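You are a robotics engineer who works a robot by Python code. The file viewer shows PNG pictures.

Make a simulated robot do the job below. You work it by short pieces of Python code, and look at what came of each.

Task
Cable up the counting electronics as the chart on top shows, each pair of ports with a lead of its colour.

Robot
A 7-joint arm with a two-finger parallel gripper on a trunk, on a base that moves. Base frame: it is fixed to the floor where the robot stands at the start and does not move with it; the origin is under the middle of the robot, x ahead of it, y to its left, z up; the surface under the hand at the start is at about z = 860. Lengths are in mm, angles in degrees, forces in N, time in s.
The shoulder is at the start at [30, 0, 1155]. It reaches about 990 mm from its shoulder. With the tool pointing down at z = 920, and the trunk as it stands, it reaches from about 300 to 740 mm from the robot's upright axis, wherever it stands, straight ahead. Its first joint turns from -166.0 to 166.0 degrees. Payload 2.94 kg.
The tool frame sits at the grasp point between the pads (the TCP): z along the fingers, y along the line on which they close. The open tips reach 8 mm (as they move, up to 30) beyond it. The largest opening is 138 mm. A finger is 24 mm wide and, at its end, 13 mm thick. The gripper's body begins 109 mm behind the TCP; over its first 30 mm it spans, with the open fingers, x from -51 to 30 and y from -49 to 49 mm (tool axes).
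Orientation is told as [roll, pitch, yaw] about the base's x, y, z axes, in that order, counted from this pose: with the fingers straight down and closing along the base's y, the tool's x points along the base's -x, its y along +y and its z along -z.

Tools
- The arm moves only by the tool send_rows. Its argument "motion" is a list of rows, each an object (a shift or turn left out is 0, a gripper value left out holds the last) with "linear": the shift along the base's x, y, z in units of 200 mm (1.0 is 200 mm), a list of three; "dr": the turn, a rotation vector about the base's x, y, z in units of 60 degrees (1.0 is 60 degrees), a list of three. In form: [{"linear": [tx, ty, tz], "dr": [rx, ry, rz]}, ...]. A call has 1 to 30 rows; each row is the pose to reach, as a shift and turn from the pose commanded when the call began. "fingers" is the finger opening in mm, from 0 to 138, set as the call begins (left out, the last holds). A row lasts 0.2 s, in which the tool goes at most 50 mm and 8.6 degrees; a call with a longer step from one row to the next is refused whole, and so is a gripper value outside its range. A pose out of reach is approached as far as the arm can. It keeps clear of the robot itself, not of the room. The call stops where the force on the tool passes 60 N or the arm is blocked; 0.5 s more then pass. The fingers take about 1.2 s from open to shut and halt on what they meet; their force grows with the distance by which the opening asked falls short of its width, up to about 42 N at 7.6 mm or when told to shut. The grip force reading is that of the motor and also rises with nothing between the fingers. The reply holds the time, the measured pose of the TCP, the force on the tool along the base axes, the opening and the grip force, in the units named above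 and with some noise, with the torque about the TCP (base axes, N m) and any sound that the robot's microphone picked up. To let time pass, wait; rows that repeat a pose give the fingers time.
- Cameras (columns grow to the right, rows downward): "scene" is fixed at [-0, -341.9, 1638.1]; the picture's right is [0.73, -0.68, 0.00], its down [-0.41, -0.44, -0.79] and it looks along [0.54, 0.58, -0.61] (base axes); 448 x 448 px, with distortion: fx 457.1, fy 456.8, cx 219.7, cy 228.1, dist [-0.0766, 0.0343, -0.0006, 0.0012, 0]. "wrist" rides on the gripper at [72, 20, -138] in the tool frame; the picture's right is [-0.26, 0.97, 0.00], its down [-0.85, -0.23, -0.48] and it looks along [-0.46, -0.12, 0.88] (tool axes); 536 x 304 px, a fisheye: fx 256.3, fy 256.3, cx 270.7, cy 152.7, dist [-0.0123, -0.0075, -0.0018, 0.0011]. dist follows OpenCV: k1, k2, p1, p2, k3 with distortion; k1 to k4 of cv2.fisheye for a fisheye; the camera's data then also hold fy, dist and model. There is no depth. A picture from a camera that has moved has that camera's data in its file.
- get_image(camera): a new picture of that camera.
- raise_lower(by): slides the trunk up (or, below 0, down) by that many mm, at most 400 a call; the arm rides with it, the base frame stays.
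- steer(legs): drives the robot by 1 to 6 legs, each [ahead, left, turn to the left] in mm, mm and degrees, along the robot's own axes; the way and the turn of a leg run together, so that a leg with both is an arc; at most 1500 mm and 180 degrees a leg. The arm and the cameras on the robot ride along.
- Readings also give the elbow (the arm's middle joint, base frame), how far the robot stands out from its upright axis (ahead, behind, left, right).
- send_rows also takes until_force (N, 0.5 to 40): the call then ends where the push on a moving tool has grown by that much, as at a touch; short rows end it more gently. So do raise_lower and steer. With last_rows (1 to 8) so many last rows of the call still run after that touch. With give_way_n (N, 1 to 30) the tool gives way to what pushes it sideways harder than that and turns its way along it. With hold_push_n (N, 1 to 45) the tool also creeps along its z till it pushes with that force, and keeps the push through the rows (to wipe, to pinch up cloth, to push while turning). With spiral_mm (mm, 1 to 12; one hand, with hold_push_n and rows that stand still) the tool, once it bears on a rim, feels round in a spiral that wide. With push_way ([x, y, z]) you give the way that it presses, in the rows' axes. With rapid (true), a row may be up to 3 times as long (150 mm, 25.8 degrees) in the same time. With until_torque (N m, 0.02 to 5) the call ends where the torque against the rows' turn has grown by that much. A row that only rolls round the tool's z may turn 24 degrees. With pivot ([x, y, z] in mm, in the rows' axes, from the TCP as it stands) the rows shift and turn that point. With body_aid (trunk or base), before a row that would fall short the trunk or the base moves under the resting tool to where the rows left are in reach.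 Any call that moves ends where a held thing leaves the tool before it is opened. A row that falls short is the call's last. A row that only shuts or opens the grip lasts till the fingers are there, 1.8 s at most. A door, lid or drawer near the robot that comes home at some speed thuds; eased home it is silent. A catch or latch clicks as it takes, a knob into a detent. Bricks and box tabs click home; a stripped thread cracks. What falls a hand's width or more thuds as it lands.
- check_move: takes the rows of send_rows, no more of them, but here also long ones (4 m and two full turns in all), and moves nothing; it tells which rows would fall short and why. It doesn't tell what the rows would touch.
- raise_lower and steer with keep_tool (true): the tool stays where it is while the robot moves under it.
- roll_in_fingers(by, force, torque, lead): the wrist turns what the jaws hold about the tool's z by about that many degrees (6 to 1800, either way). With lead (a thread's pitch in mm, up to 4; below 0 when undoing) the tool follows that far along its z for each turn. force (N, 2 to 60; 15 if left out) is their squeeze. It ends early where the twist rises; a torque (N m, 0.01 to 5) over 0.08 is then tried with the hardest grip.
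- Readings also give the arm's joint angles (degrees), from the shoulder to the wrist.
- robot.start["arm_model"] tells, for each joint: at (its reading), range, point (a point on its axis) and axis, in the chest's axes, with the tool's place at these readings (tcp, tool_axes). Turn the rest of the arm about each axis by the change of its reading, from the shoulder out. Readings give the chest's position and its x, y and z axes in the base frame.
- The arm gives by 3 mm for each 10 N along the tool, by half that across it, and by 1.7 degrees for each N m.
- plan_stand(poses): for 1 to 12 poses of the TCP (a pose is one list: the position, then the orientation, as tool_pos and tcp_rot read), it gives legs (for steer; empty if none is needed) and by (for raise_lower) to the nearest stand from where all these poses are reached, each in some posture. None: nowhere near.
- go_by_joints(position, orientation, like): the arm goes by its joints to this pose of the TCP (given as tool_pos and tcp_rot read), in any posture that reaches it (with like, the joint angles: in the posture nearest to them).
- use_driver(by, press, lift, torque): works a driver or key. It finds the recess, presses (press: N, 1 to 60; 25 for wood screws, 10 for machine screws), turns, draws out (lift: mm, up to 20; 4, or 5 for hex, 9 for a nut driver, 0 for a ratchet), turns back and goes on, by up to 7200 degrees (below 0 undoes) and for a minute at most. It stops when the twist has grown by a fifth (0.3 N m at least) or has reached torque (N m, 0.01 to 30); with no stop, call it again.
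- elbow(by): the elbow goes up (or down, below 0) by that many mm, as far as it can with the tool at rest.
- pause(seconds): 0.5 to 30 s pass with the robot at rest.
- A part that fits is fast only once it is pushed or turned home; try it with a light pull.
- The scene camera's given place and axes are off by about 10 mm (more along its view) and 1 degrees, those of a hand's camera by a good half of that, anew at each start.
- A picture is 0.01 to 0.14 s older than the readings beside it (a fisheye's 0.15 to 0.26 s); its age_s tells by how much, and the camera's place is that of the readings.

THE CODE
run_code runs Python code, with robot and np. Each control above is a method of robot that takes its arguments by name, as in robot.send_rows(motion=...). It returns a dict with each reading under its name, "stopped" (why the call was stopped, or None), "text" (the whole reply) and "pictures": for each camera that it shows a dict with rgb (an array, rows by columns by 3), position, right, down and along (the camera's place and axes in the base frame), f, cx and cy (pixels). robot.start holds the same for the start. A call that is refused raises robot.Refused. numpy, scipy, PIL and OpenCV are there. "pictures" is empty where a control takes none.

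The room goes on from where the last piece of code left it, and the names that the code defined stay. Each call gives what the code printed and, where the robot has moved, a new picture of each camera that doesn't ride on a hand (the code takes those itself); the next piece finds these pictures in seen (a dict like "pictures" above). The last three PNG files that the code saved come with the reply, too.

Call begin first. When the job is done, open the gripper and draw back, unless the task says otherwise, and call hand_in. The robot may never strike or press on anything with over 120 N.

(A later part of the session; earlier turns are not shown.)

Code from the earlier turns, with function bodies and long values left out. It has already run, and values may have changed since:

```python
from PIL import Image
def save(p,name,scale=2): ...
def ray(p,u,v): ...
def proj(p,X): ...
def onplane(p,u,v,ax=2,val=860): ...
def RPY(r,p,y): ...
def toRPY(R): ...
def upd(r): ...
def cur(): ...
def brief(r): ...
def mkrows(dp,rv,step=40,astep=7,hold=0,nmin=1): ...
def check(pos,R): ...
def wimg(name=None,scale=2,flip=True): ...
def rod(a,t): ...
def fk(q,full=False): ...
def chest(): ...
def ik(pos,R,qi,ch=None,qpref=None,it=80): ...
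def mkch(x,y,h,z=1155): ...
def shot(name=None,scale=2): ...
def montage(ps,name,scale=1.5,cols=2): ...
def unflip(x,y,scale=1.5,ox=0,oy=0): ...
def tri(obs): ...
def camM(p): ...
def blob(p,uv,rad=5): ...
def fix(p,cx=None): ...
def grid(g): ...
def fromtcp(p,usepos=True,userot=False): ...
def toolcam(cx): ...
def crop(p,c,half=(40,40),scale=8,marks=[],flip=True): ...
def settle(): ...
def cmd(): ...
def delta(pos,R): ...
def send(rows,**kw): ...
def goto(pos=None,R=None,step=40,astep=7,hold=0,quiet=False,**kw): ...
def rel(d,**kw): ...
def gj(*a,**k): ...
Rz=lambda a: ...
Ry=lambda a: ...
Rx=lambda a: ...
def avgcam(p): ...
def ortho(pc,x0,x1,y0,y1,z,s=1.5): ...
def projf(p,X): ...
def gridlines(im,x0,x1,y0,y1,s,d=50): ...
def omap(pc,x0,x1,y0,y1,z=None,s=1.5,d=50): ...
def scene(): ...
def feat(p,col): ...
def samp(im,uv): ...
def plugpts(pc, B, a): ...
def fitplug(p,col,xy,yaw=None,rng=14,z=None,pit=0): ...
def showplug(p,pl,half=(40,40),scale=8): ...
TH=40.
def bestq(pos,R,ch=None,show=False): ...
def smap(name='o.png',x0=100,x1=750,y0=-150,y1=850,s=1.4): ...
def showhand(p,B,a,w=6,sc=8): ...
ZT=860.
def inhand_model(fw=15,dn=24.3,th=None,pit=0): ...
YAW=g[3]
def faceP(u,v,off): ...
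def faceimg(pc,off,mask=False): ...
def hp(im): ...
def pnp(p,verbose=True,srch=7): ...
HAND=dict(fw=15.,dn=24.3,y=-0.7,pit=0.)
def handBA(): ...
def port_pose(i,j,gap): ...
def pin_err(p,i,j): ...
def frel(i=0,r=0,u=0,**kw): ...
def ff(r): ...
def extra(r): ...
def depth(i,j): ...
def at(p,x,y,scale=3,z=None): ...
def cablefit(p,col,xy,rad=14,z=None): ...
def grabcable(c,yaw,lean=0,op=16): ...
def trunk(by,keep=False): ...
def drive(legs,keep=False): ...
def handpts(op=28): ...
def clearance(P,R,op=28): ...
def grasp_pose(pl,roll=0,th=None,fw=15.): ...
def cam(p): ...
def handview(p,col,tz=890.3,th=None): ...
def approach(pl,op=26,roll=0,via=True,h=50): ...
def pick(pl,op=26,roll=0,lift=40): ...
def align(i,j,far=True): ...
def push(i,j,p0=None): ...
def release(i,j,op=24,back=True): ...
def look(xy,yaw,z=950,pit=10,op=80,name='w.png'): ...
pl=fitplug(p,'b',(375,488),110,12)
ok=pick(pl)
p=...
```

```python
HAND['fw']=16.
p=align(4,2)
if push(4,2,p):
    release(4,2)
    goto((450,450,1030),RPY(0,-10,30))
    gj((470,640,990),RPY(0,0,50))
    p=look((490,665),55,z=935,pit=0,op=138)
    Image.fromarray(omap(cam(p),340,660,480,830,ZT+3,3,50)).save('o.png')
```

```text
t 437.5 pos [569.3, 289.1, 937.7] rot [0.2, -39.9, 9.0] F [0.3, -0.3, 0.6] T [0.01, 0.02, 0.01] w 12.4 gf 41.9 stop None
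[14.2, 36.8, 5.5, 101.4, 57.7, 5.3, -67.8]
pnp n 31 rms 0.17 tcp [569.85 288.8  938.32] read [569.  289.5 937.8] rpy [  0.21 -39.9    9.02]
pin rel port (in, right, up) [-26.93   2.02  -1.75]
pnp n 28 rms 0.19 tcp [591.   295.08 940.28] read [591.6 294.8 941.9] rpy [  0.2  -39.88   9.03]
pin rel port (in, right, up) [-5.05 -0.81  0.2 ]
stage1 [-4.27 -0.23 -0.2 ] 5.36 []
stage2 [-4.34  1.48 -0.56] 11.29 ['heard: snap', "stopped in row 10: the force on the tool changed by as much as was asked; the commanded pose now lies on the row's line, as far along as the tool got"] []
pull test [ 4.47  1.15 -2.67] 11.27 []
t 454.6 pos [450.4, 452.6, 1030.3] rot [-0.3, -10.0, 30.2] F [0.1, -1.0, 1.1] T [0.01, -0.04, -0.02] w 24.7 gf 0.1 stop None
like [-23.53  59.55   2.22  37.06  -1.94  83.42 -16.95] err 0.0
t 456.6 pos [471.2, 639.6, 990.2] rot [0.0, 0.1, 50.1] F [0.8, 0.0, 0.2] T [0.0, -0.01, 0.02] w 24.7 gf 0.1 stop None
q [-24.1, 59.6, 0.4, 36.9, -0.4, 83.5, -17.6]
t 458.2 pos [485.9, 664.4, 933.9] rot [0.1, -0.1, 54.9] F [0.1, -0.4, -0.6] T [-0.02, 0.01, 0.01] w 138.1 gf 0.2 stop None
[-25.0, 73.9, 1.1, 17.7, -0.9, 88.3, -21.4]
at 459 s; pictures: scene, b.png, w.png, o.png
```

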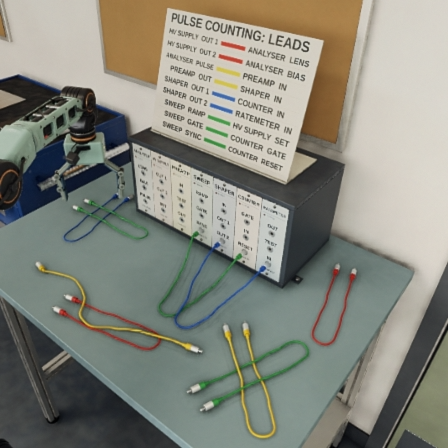

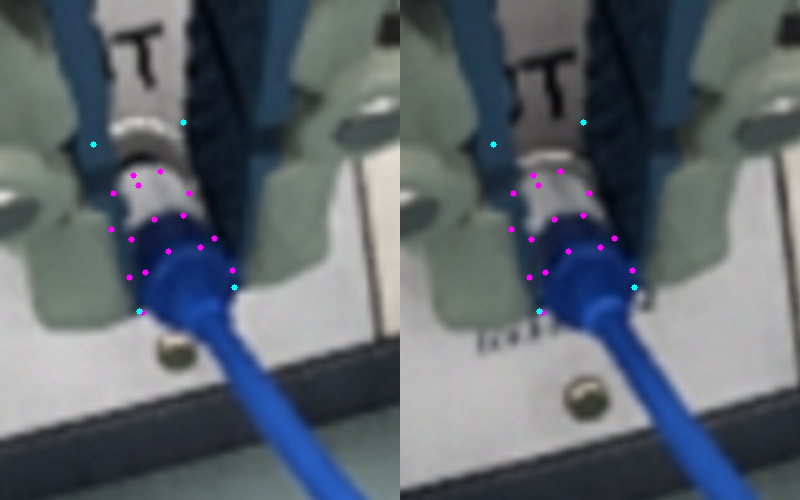

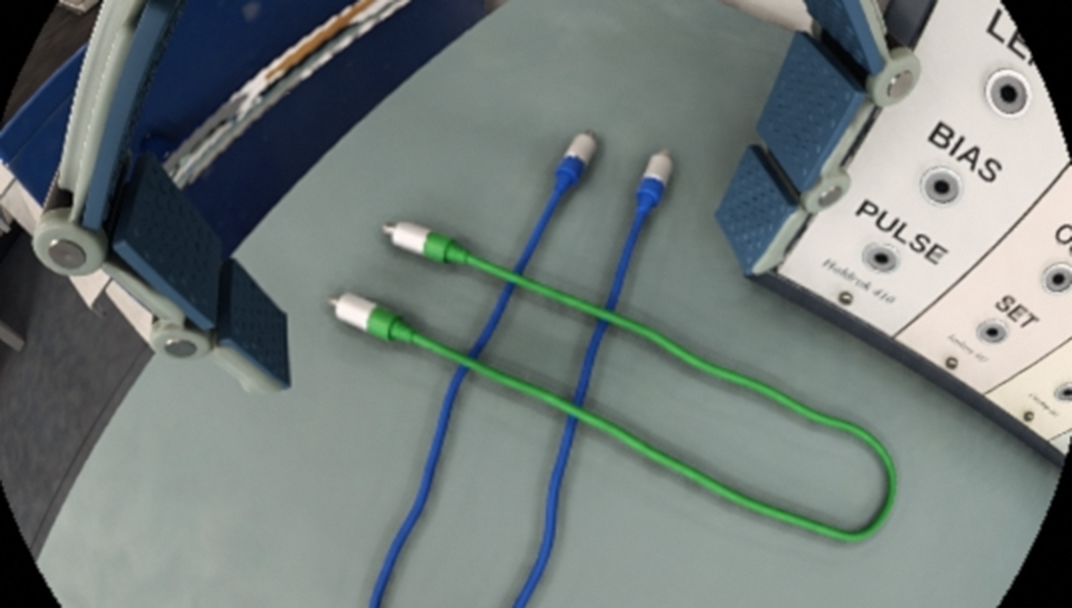

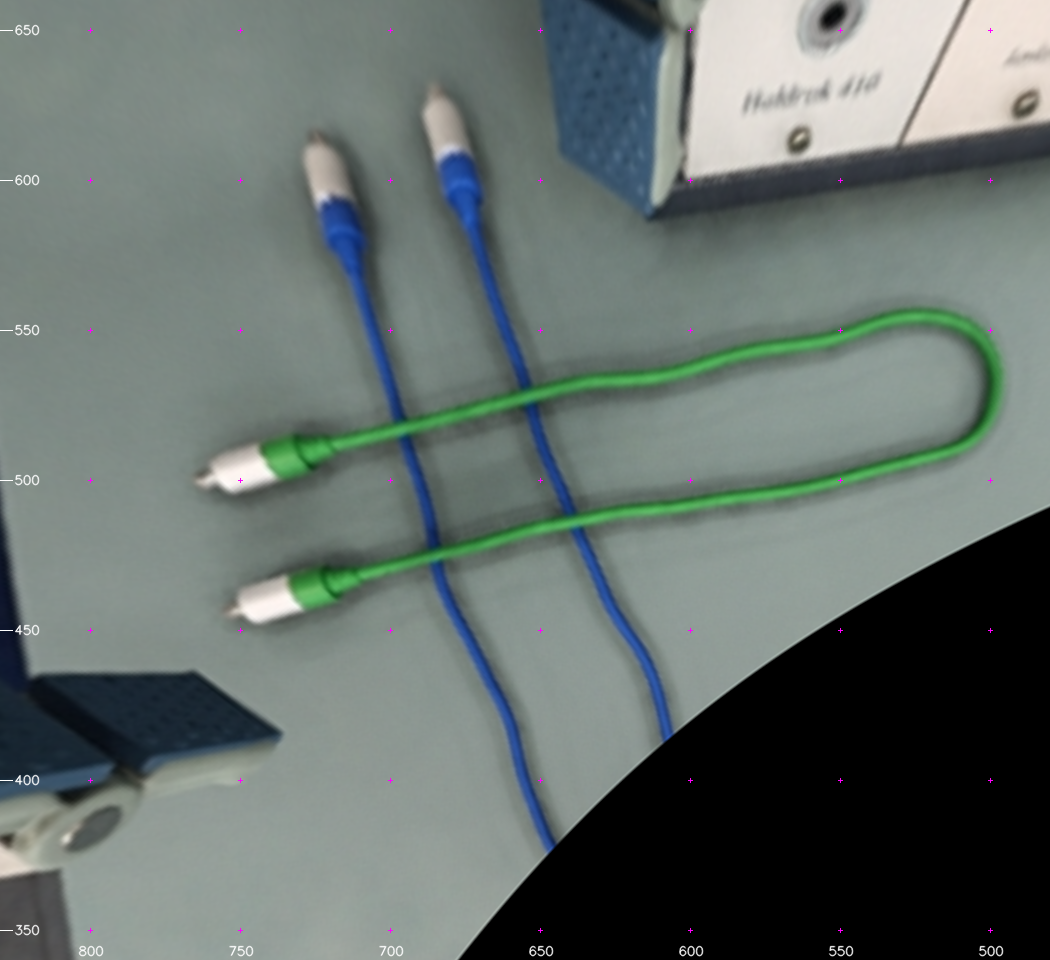

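```python
PLS=[fitplug(p,c_,xy,yw,10) for c_,xy,yw in [('g',(506,740),103),('g',(462,730),103),('b',(605,678),18),('b',(589,716),18)]]
for q in PLS: print(q, clearance(*grasp_pose(q),26).min())
goto((440,600,1020),RPY(0,-10,50))
drive([[25,130,0]])
p=look(PLS[0]['B']+[-15,-15,0],85,pit=5)
pl=fitplug(p,'g',PLS[0]['B'],103,8); print(pl)
def vpick(pl,th=0,op=26,flip=False,along=3):
    c=pl['B']+pl['a']*along; R=RPY(0,-th,pl['yaw']+(180 if flip else 0))
    P=np.r_[c[:2],ZT]-R@np.array([12*np.sign(th),0,30]); print('clear',clearance(P,R,op).min()); assert clearance(P,R,op).min()>4
    goto(P+[0,0,45],R,fingers=op,hold=1,quiet=True); goto(P+[0,0,6],R,hold=2,quiet=True,step=25)
    r=send(mkrows([0,0,-12],[0,0,0],1.5),until_force=3)
    r=send([{'linear':[0,0,0]}],fingers=0); brief(r); rel((0,0,30),step=15,quiet=True); r=settle(); return 10.5<r['gripper_width']<13.5
def putdown(op=26,up=50):
    p_,R_=cmd(); goto((p_[0],p_[1],897),None,step=20,hold=1,quiet=True)
    send(mkrows([0,0,-6.5],[0,0,0],1.5),until_force=3)
    send([{'linear':[0,0,0]}],fingers=op); rel((0,0,up),quiet=True,step=25)
print(vpick(pl))
```

```text
{'B': array([505.26, 737.38, 866.  ]), 'yaw': np.float64(105.0737973975447), 'a': array([-0.26,  0.97,  0.  ]), 'score': np.float64(2.149472236633301), 'col': 'g'} -25.0
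{'B': array([462.32, 728.3 , 866.  ]), 'yaw': np.float64(106.03381340201656), 'a': array([-0.28,  0.96,  0.  ]), 'score': np.float64(2.1569390296936035), 'col': 'g'} 13.0
{'B': array([601.46, 677.13, 866.  ]), 'yaw': np.float64(16.82240036729013), 'a': array([0.96, 0.29, 0.  ]), 'score': np.float64(2.126734495162964), 'col': 'b'} 8.0
{'B': array([586.47, 715.95, 866.  ]), 'yaw': np.float64(18.192398634844665), 'a': array([0.95, 0.31, 0.  ]), 'score': np.float64(2.089582920074463), 'col': 'b'} 38.0
t 459.9 pos [440.5, 598.8, 1018.3] rot [-0.1, -10.4, 50.1] F [-0.2, 1.2, -1.0] T [-0.05, -0.04, -0.04] w 138.1 gf 0.1 stop None
t 461.6 pos [447.4, 733.4, 1017.1] rot [-0.3, -9.8, 50.1] F [-0.4, 0.7, -0.1] T [-0.05, 0.0, -0.01] w 138.1 gf 0.1 stop None
[-130.5, 407.2, 8.0] [-128.3, 407.7, 1115.8]
t 464.0 pos [488.5, 720.7, 949.2] rot [0.1, 5.1, 85.1] F [-0.1, 0.5, -0.9] T [-0.02, -0.01, -0.01] w 80.5 gf 0.0 stop None
[-18.8, 60.0, 6.9, 43.4, -10.4, 79.9, -52.4]
{'B': array([505.02, 737.42, 866.  ]), 'yaw': np.float64(104.52841260970229), 'a': array([-0.25,  0.97,  0.  ]), 'score': np.float64(2.1375718116760254), 'col': 'g'}
clear 42.0
t 469.3 pos [504.6, 739.0, 888.8] rot [0.0, 0.0, 104.4] F [-0.2, -0.1, 0.2] T [0.0, 0.03, -0.01] w 12.1 gf 42.4 stop None
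True
at 471 s; pictures: scene, w.png
```

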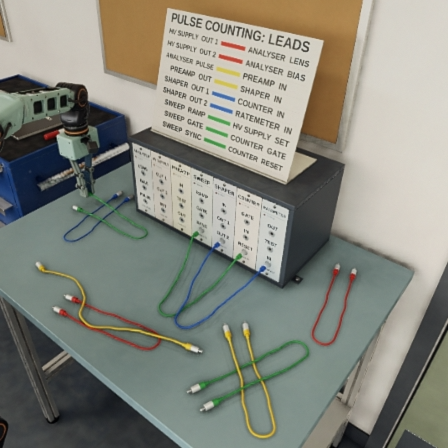

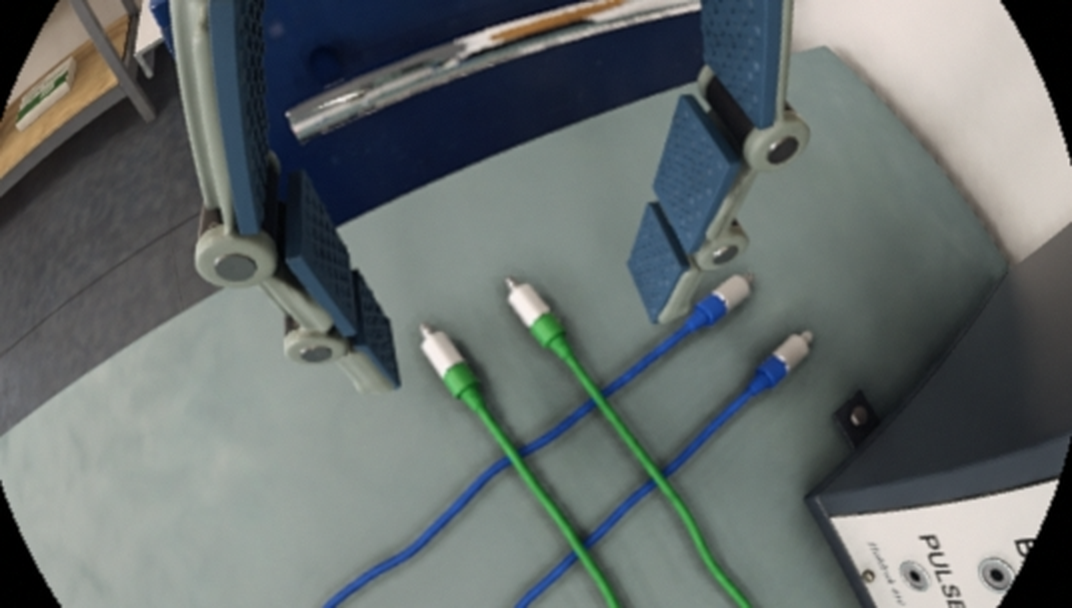

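```python
for P,pit,yw in [((500,680,1060),0,85),((500,560,1130),-5,45),((500,420,1080),-10,0),((510,420,960),0,-10)]:
    R=RPY(0,pit,yw); print(clearance(np.array(P),R,12).min()); assert clearance(np.array(P),R,12).min()>15
    r=goto(P,R,step=20)
    if r['stopped']: break
p=shot('w.png',2)
```

```text
49.0
t 473.3 pos [500.2, 679.3, 1060.3] rot [0.1, 0.2, 85.2] F [-0.6, 0.4, -0.7] T [0.01, -0.02, 0.02] w 12.1 gf 42.0 stop None
68.0
t 475.3 pos [498.8, 559.8, 1131.8] rot [0.0, -5.0, 45.0] F [-0.4, -0.2, 0.0] T [0.01, 0.01, -0.03] w 12.1 gf 42.1 stop None
97.0
t 477.5 pos [500.1, 420.1, 1081.3] rot [0.0, -9.9, -0.2] F [-0.3, 0.8, 0.5] T [0.0, 0.02, 0.0] w 12.1 gf 41.9 stop None
43.0
t 479.3 pos [511.3, 417.8, 961.1] rot [0.0, -0.1, -10.0] F [0.6, -0.3, 0.6] T [0.03, -0.02, 0.03] w 12.1 gf 41.6 stop None
at 480 s; pictures: scene, w.png
```

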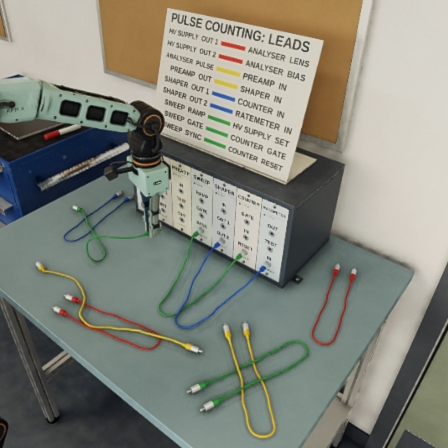

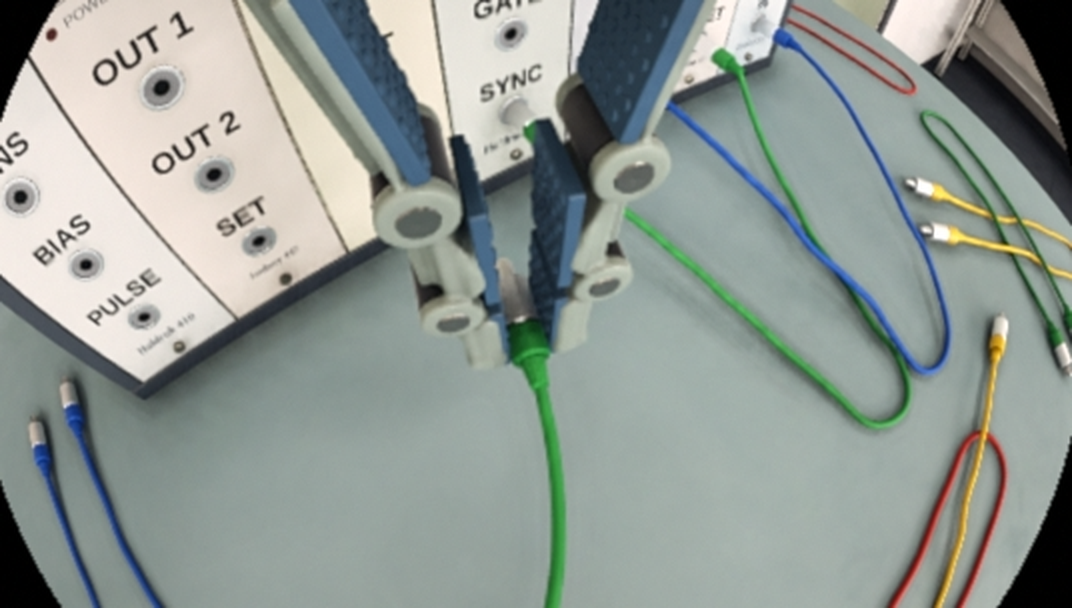

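```python
def szoom(c,half=(70,60),scale=7,name='s.png',n=4):
    ps=[scene() for _ in range(n)]; q=dict(ps[0]); q['rgb']=np.mean([x['rgb'] for x in ps],0).astype(np.uint8)
    Image.fromarray(crop(q,c,half,scale,flip=False)).save(name)
szoom((115,235))
```

```text
at 480 s; pictures: s.png
```

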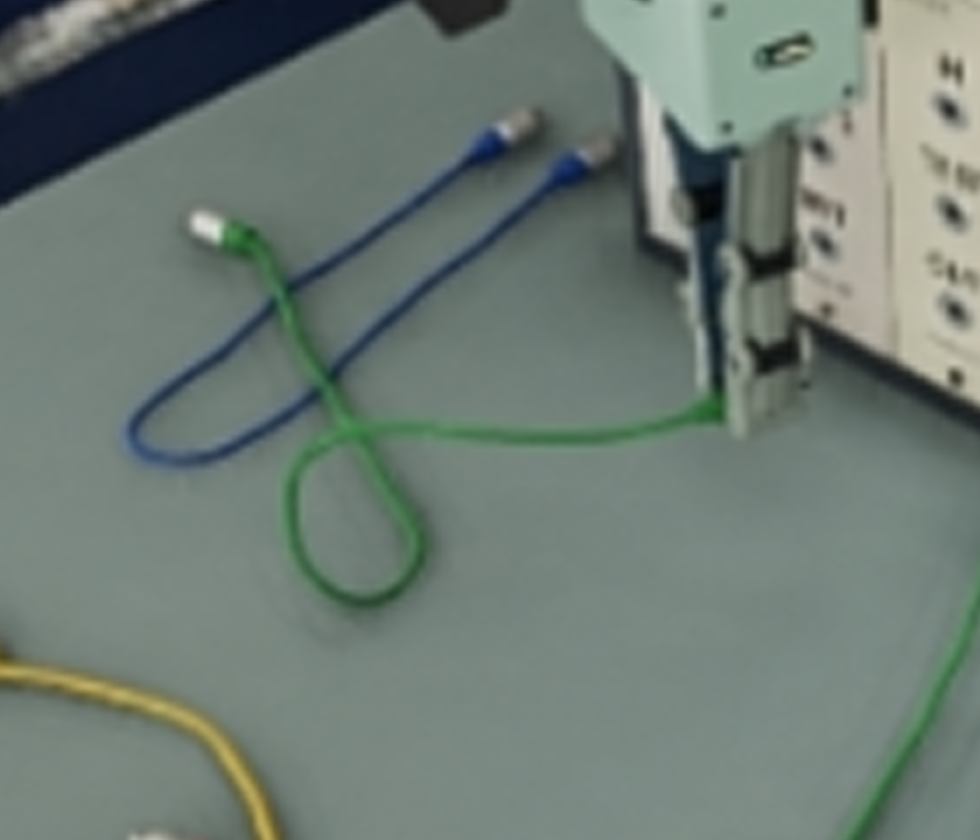

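```python
goto((505,425,930),RPY(0,0,-10),step=20)
putdown()
goto((450,560,1010),RPY(0,0,50))
p=look((450,700),85,pit=5)
pl=fitplug(p,'g',PLS[1]['B'],106,14); print(pl,clearance(*grasp_pose(pl),26).min())
```

```text
t 480.6 pos [505.1, 424.9, 929.8] rot [0.0, -0.2, -10.0] F [-0.1, -1.2, 0.1] T [0.0, 0.01, 0.01] w 12.1 gf 41.8 stop None
t 487.0 pos [451.1, 560.2, 1011.6] rot [0.1, 0.0, 49.8] F [0.6, -0.5, 0.5] T [-0.04, -0.03, -0.01] w 25.8 gf 0.0 stop None
t 488.7 pos [451.5, 698.2, 951.1] rot [0.1, 5.1, 85.3] F [-0.3, 0.0, -0.2] T [-0.01, -0.01, 0.0] w 79.6 gf 0.0 stop None
[-14.9, 50.1, 12.1, 62.7, -14.2, 71.5, -49.3]
{'B': array([461.7 , 728.43, 866.  ]), 'yaw': np.float64(105.68815126029887), 'a': array([-0.27,  0.96,  0.  ]), 'score': np.float64(2.1046714782714844), 'col': 'g'} 14.0
at 489 s; pictures: scene, w.png
```

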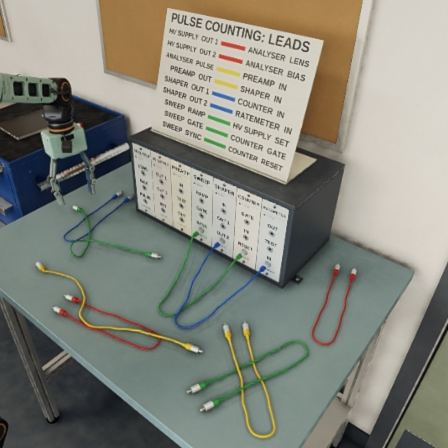

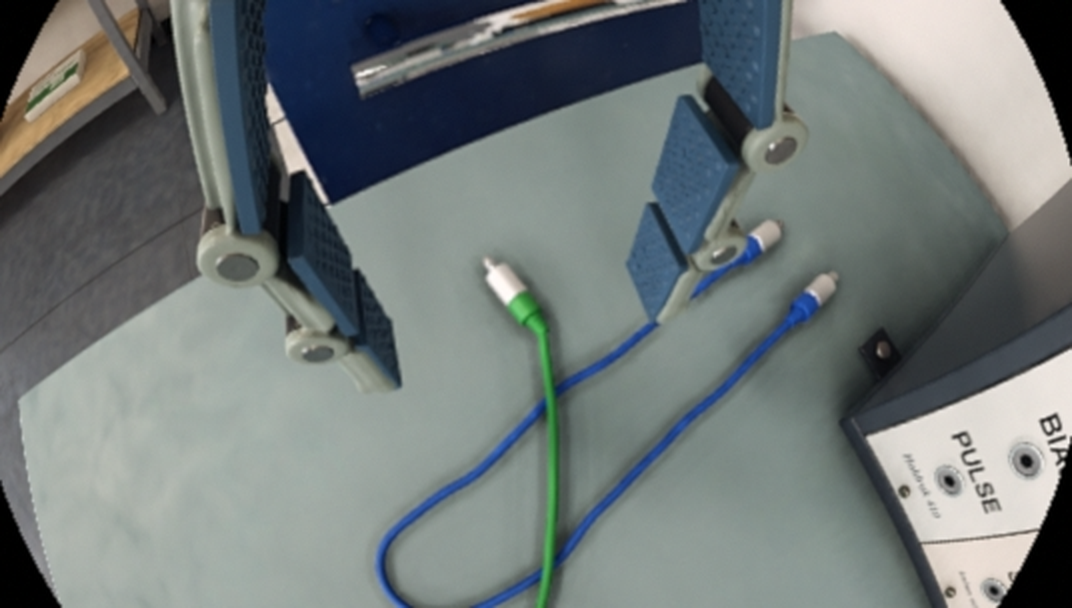

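```python
def carry(way,step=20,**kw):
    for w in way:
        P,yw=w[0],w[1]; R=RPY(0,-(w[2] if len(w)>2 else TH),yw); c=clearance(np.array(P,float),R,12).min(); assert c>12,c
        r=goto(P,R,step=step,quiet=True,**kw); print(P,yw,r['joint angles'],r['wrist_force'])
        assert not r['stopped']
ok=pick(pl)
if ok:
    carry([((460,700,1000),80),((510,620,1010),35),((520,520,970),9)])
    p=shot('w.png',2)
```

```text
grasp [465.75 713.99 890.3 ] yaw 106 clear 14.0
t 491.3 pos [467.3, 712.9, 941.8] rot [0.1, -40.1, 105.7] F [0.1, 0.0, 0.7] T [-0.01, -0.01, -0.03] w 25.6 gf 0.1 stop None
[16.1, 59.6, 38.9, 67.7, 8.4, 60.5, -95.4]
touch z 891.4 in hand [17.36 -1.78] 2.2 1.99
touch z 889.3 in hand [15.25  0.38] 1.6 2.03
width 12.0 closed [14.82 -0.2 ] -9.0 lifted [13.3  -0.05] -8.1
(460, 700, 1000) 80 [22.7, 42.6, 39.5, 89.7, 17.9, 39.3, -79.8] [-0.4, -1.3, -0.1]
(510, 620, 1010) 35 [10.9, 28.0, 20.0, 104.4, 25.9, 12.9, -46.5] [-0.4, -0.2, -0.5]
(520, 520, 970) 9 [-3.4, 27.4, -2.0, 111.4, 30.7, 1.2, -29.9] [0.0, 0.5, 0.0]
at 508 s; pictures: scene, a.png, w.png
```

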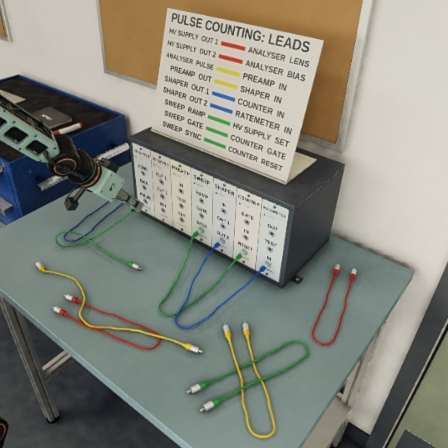

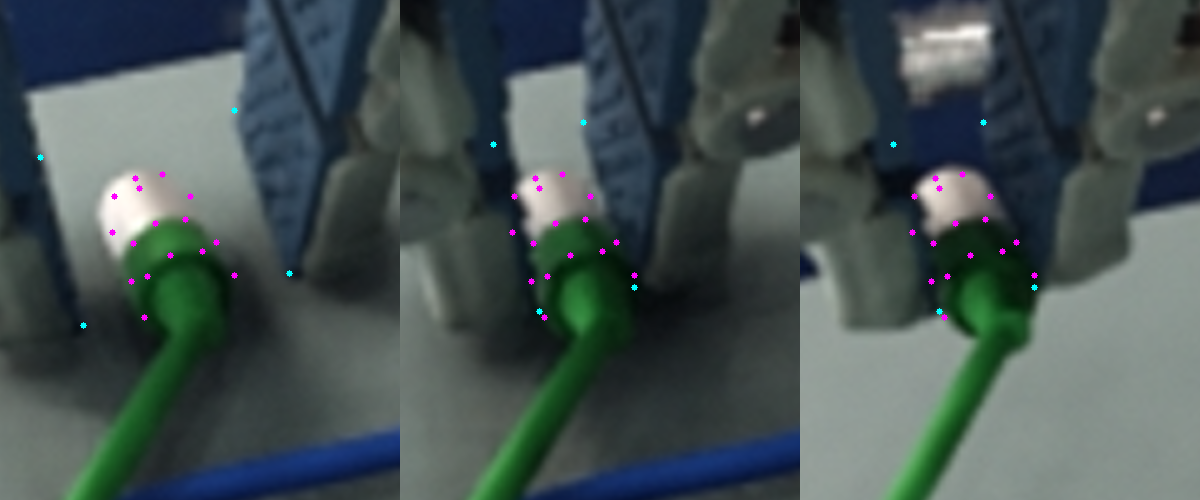

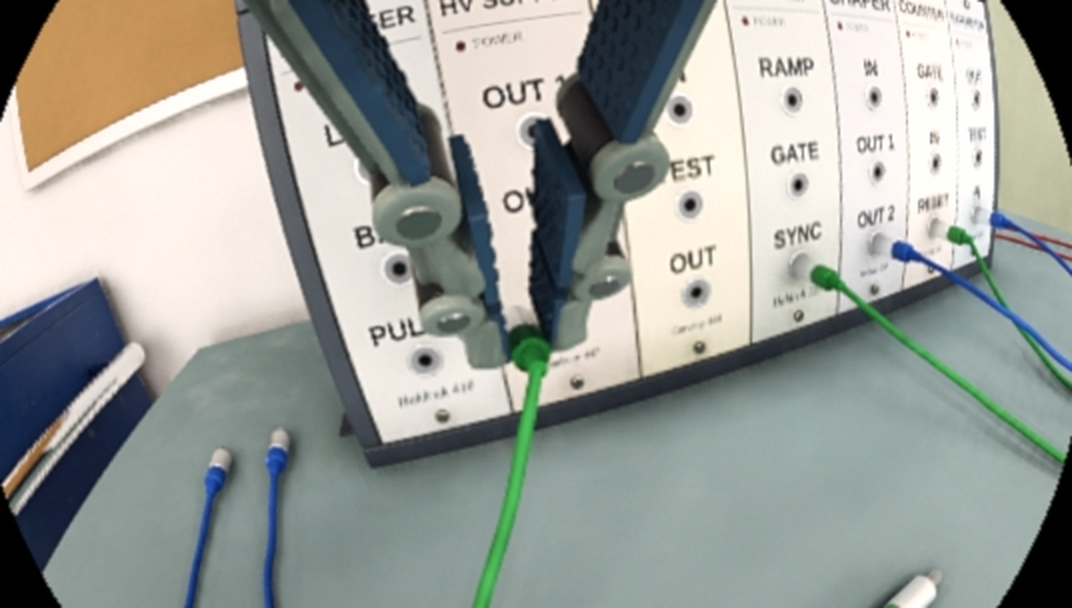

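```python
szoom((115,235),name='s0.png')
carry([((500,440,1080),9),((500,370,1100),9)])
szoom((115,235))
```

```text
(500, 440, 1080) 9 [2.3, 13.5, -6.5, 110.7, 26.2, 17.7, -31.8] [1.3, -0.1, -0.1]
(500, 370, 1100) 9 [10.9, 12.9, -7.4, 108.0, 34.7, 24.4, -46.0] [-0.5, -0.5, 0.3]
at 512 s; pictures: scene, s0.png, s.png
```

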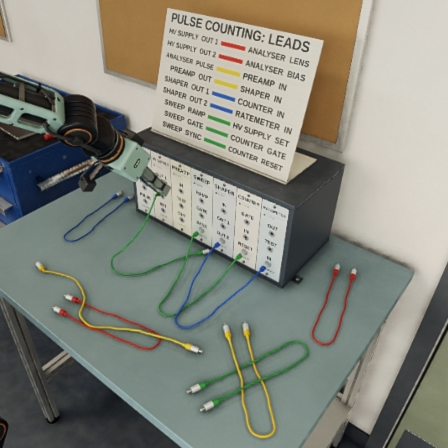

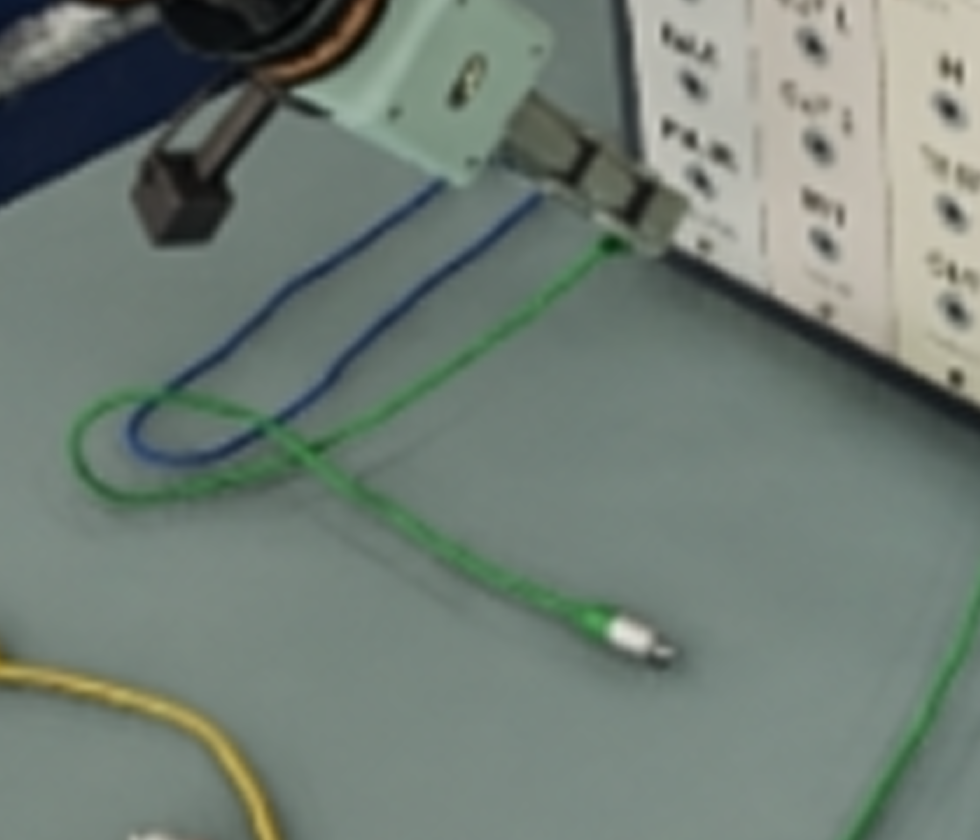

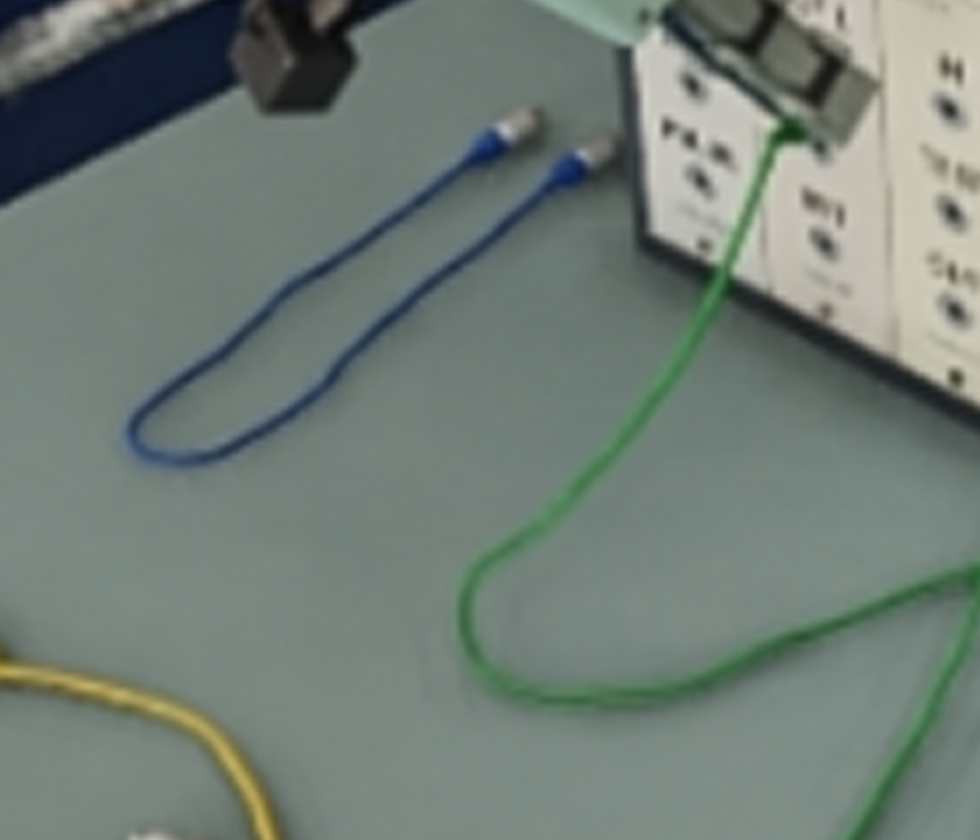

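```python
carry([((430,480,1150),9),((350,600,1230),9,30)],step=15)
szoom((150,235),(90,60),6,name='s0.png')
```

```text
(430, 480, 1150) 9 [-5.7, -1.0, -7.3, 116.2, 3.8, 24.8, -5.5] [0.0, 0.2, -0.1]
(350, 600, 1230) 9 [-13.2, -4.6, 6.3, 102.0, -10.8, 54.2, 22.5] [-0.5, -0.7, -0.6]
at 518 s; pictures: scene, s0.png
```

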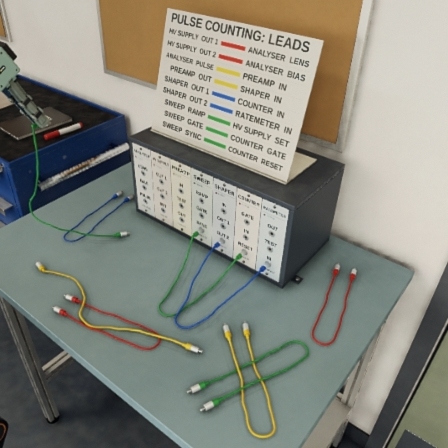

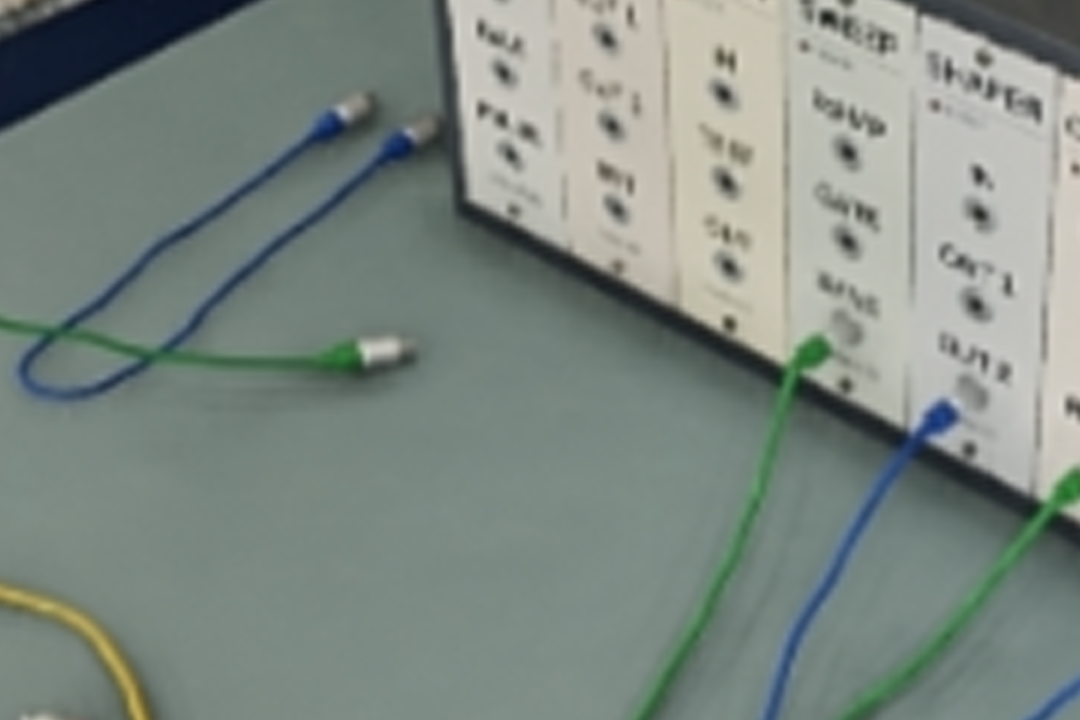

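```python
carry([((430,480,1200),9),((480,420,1090),9),((525,480,980),9)],step=15)
szoom((150,235),(90,60),6,name='s0.png')
```

```text
(430, 480, 1200) 9 [-5.7, -3.0, -7.2, 109.8, 3.0, 33.3, -4.7] [0.1, 0.5, 0.2]
(480, 420, 1090) 9 [4.6, 10.3, -7.1, 113.4, 29.5, 19.2, -37.1] [0.4, 0.0, 0.2]
(525, 480, 980) 9 [4.9, 26.6, 2.2, 110.6, 35.5, 3.4, -39.1] [-0.5, 0.3, -0.5]
at 525 s; pictures: scene, s0.png
```

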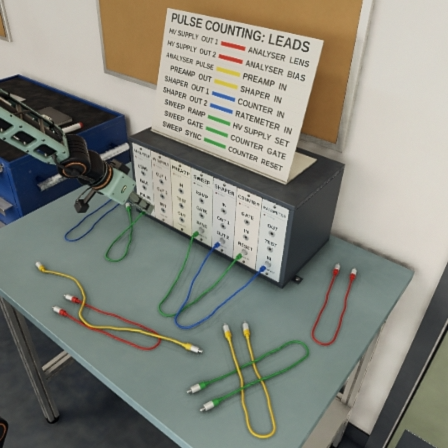

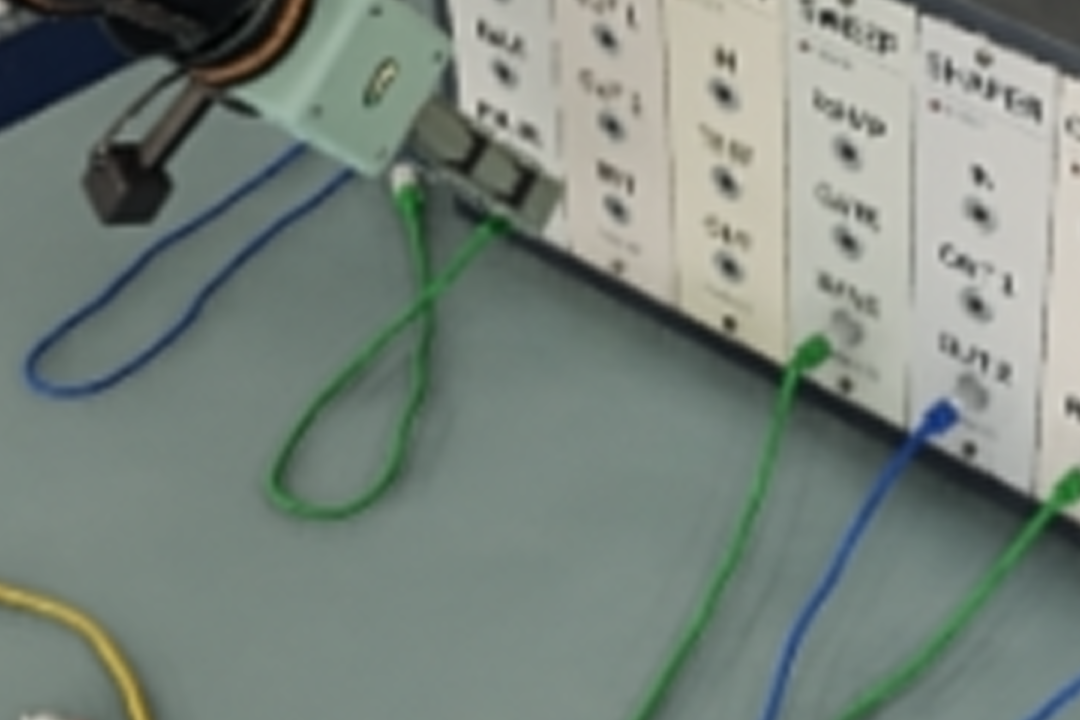

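```python
HAND['fw']=15.
p=align(1,2)
if push(1,2,p):
    release(1,2)
    goto((490,580,1010),RPY(0,-10,20))
    p=look((530,660),25,z=950,pit=0,op=100)
    Image.fromarray(omap(cam(p),380,660,480,830,ZT+3,3,50)).save('o.png')
```

```text
t 526.0 pos [538.4, 495.2, 939.1] rot [0.2, -40.1, 9.2] F [0.5, 0.1, -0.3] T [0.01, -0.02, 0.02] w 12.0 gf 42.0 stop None
[6.5, 32.8, 6.5, 108.8, 35.2, -1.9, -39.1]
pnp n 26 rms 0.19 tcp [537.89 496.11 939.11] read [538.5 495.2 939. ] rpy [  0.21 -40.07   9.21]
pin rel port (in, right, up) [-26.29  -3.17  -0.83]
pnp n 23 rms 0.2 tcp [560.62 495.18 940.42] read [561.6 494.3 942. ] rpy [  0.17 -40.05   9.2 ]
pin rel port (in, right, up) [-4.    1.41  0.47]
stage1 [-4.71 -0.5  -2.1 ] 4.95 []
stage2 [-3.06 -0.5  -1.55] 11.85 ['heard: snap', "stopped in row 10: the force on the tool changed by as much as was asked; the commanded pose now lies on the row's line, as far along as the tool got"] []
pull test [ 3.76 -1.19 -3.5 ] 11.74 []
t 541.5 pos [490.4, 581.9, 1009.9] rot [-0.2, -10.5, 20.2] F [0.2, -0.4, 0.4] T [0.0, 0.03, -0.02] w 23.5 gf 0.1 stop None
t 542.6 pos [530.1, 660.6, 947.6] rot [-0.3, -0.6, 25.1] F [0.8, 0.8, -0.1] T [0.0, 0.03, 0.0] w 99.6 gf 0.1 stop None
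[-21.6, 60.2, -21.4, 45.5, 18.7, 76.2, -10.8]
at 543 s; pictures: scene, b.png, w.png, o.png
```

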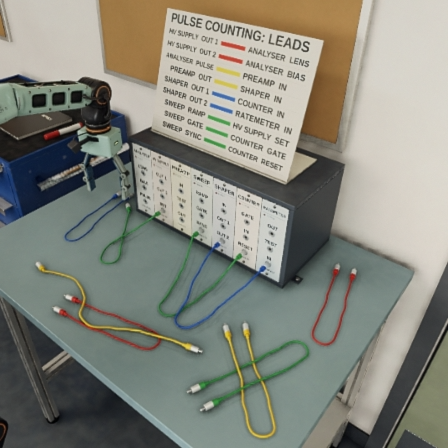

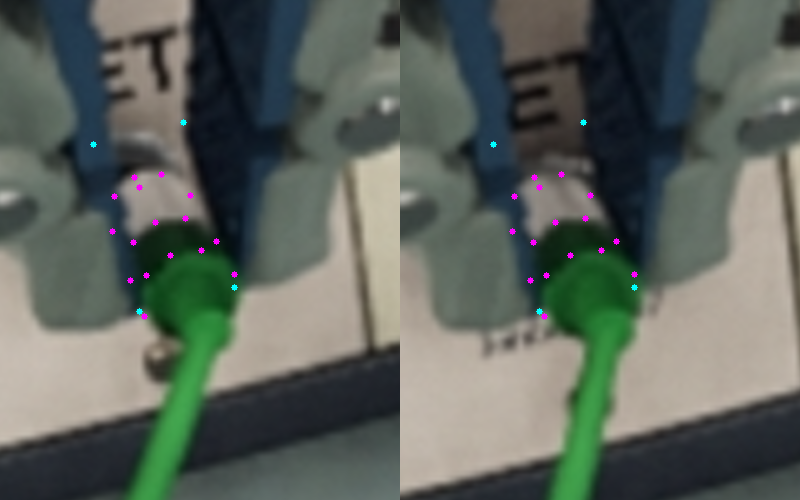

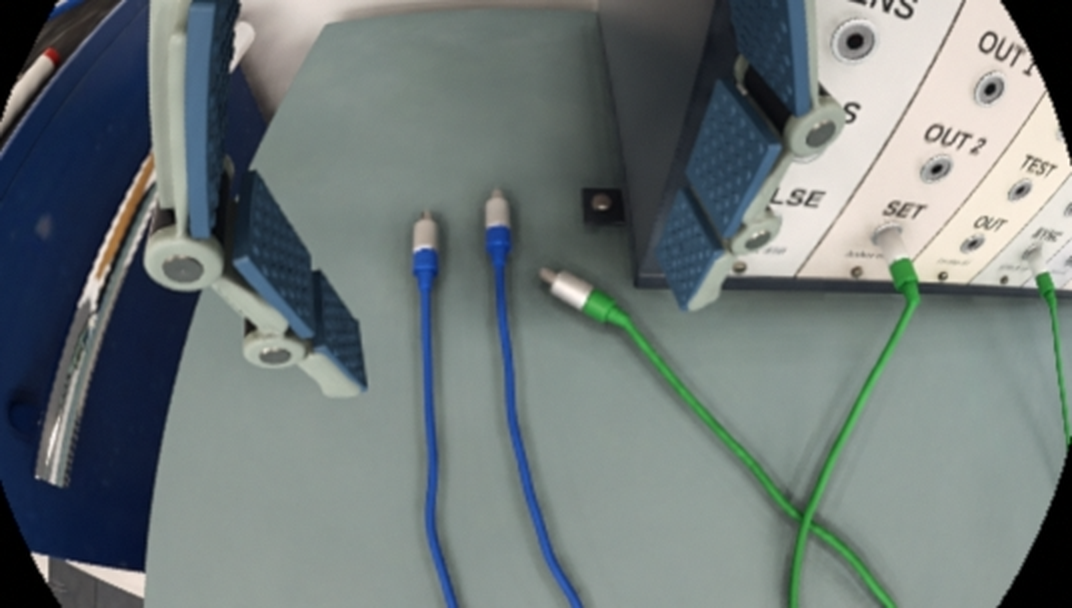

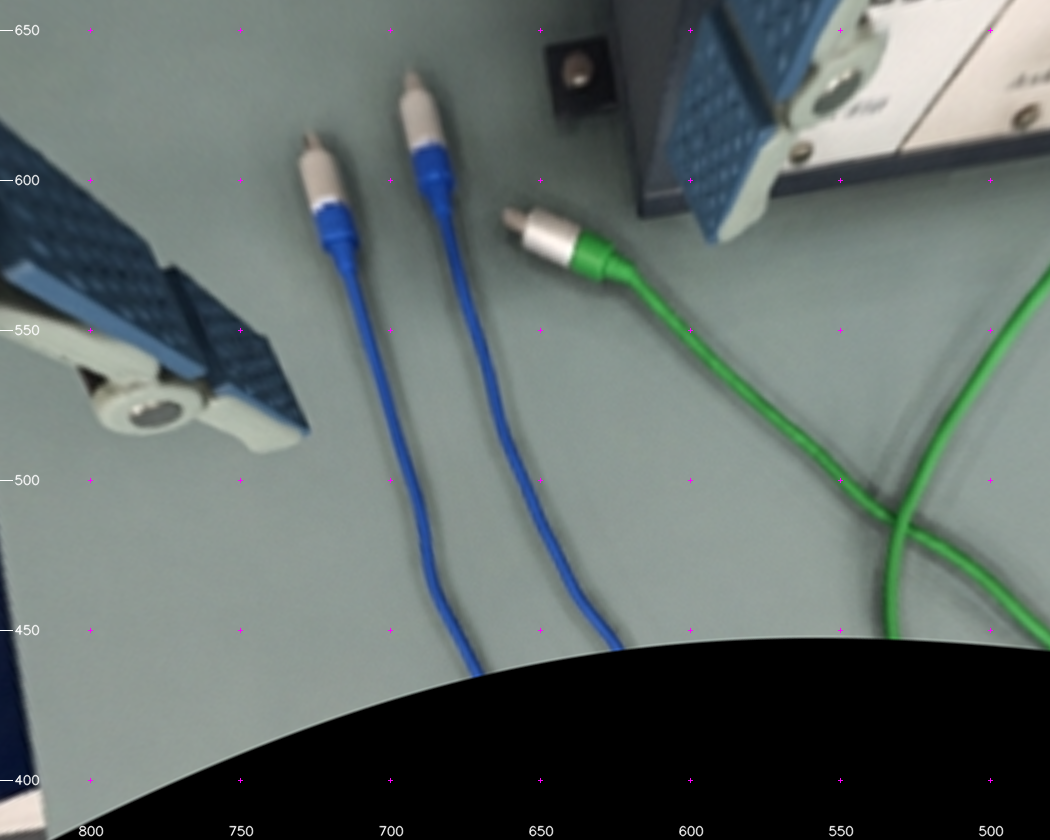

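```python
def look(xy,yaw,z=950,pit=10,op=80,name='w.png'):
    P=np.array([xy[0],xy[1],z],float); R=RPY(0,pit,yaw); c=clearance(P,R,op).min(); assert c>15,c
    r=goto(P,R,fingers=op); print(r['joint angles']); assert not r['stopped']
    return shot(name,2)
pl=fitplug(p,'b',(606,686),14,10); print(pl,clearance(*grasp_pose(pl),26).min())
goto((520,680,960),RPY(0,-25,14),fingers=26)
ok=pick(pl)
```

```text
{'B': array([605.61, 686.36, 866.  ]), 'yaw': np.float64(13.625575097916709), 'a': array([0.97, 0.24, 0.  ]), 'score': np.float64(2.120143413543701), 'col': 'b'} 12.0
t 544.3 pos [520.0, 679.5, 960.7] rot [-0.2, -25.6, 14.0] F [0.4, 1.0, 0.3] T [0.04, 0.03, 0.02] w 24.9 gf 0.3 stop None
grasp [591.03 682.82 890.3 ] yaw 14 clear 12.0
t 545.3 pos [590.2, 684.1, 939.5] rot [-0.6, -40.3, 13.6] F [-0.3, 0.3, 0.0] T [0.04, -0.01, 0.0] w 24.9 gf 0.0 stop None
[-29.5, 46.8, -20.3, 85.2, 23.9, 11.2, -6.6]
touch z 889.6 in hand [16.83 -2.43] -0.1 2.06
width 11.9 closed [16.63 -0.53] -0.4 lifted [16.38 -0.58] -0.9
at 552 s; pictures: scene, a.png
```

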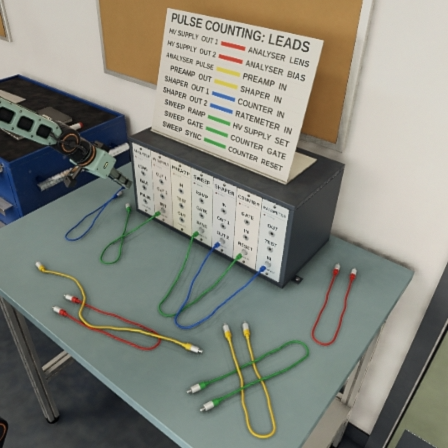

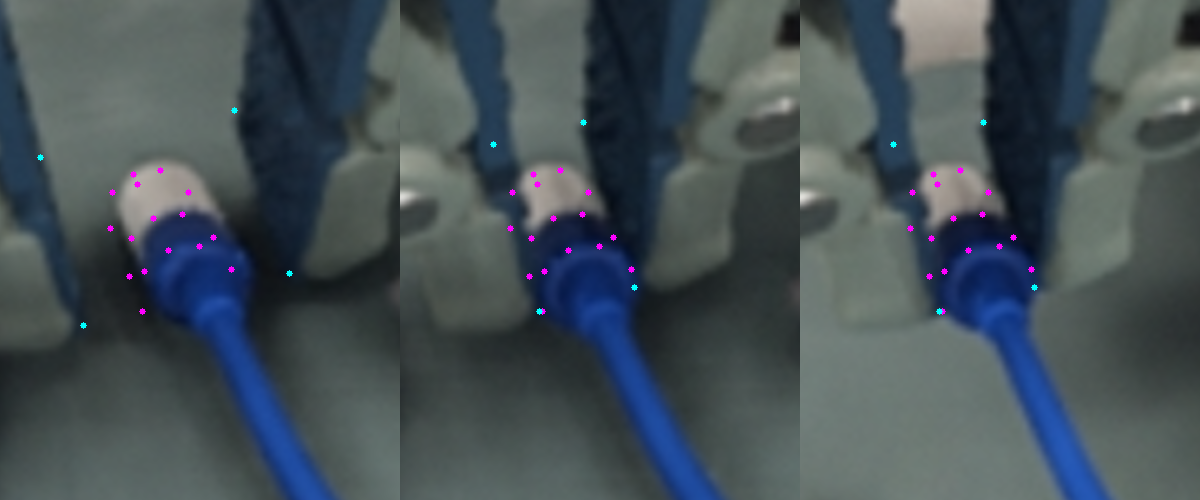

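```python
carry([((560,690,1050),12),((520,680,1180),12)],step=20)
trunk(100)
carry([((490,660,1420),12)],step=15)
robot.pause(seconds=1)
szoom((130,170),(130,130),3.5)
```

```text
(560, 690, 1050) 12 [-38.9, 35.9, -30.2, 86.6, 19.0, 22.8, 0.5] [-0.1, -0.5, 0.8]
(520, 680, 1180) 12 [-48.1, 24.4, -39.9, 84.2, 12.6, 37.3, 4.7] [1.2, 0.5, 0.1]
t 558.1 pos [519.2, 681.4, 1279.9] rot [-0.1, -39.9, 12.5] F [1.4, -0.4, 0.7] T [-0.01, 0.02, -0.02] w 11.9 gf 41.5 stop None
(490, 660, 1420) 12 [-48.7, 17.6, -41.6, 69.4, 7.0, 57.3, 7.2] [-0.5, -0.1, -0.9]
at 564 s; pictures: scene, s.png
```

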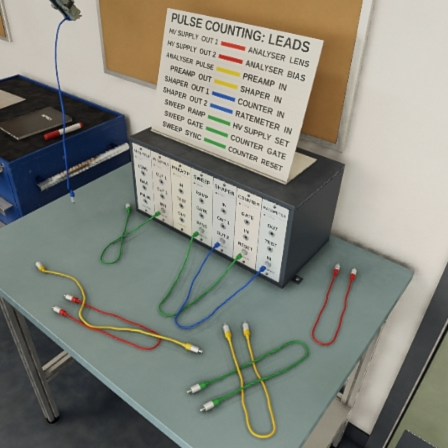

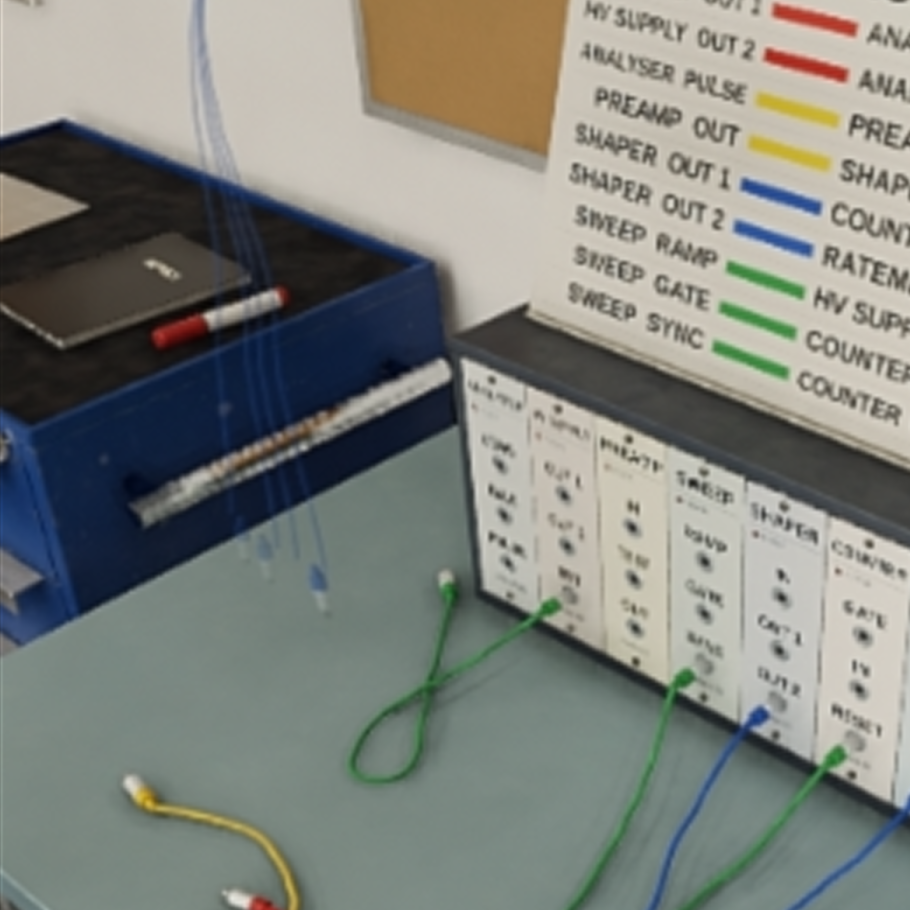

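```python
carry([((480,410,1440),9)],step=10)
robot.pause(seconds=6)
carry([((478,410,1378),9)],step=8)
robot.pause(seconds=1)
szoom((170,230),(110,90),4.5,name='s0.png',n=1)
```

```text
(480, 410, 1440) 9 [-28.3, 6.6, -45.5, 78.0, 17.5, 59.2, -19.9] [-0.7, 0.1, 0.1]
(478, 410, 1378) 9 [-29.4, 3.9, -44.0, 90.8, 15.9, 48.2, -20.9] [-0.4, 0.5, -0.5]
at 582 s; pictures: scene, s0.png
```

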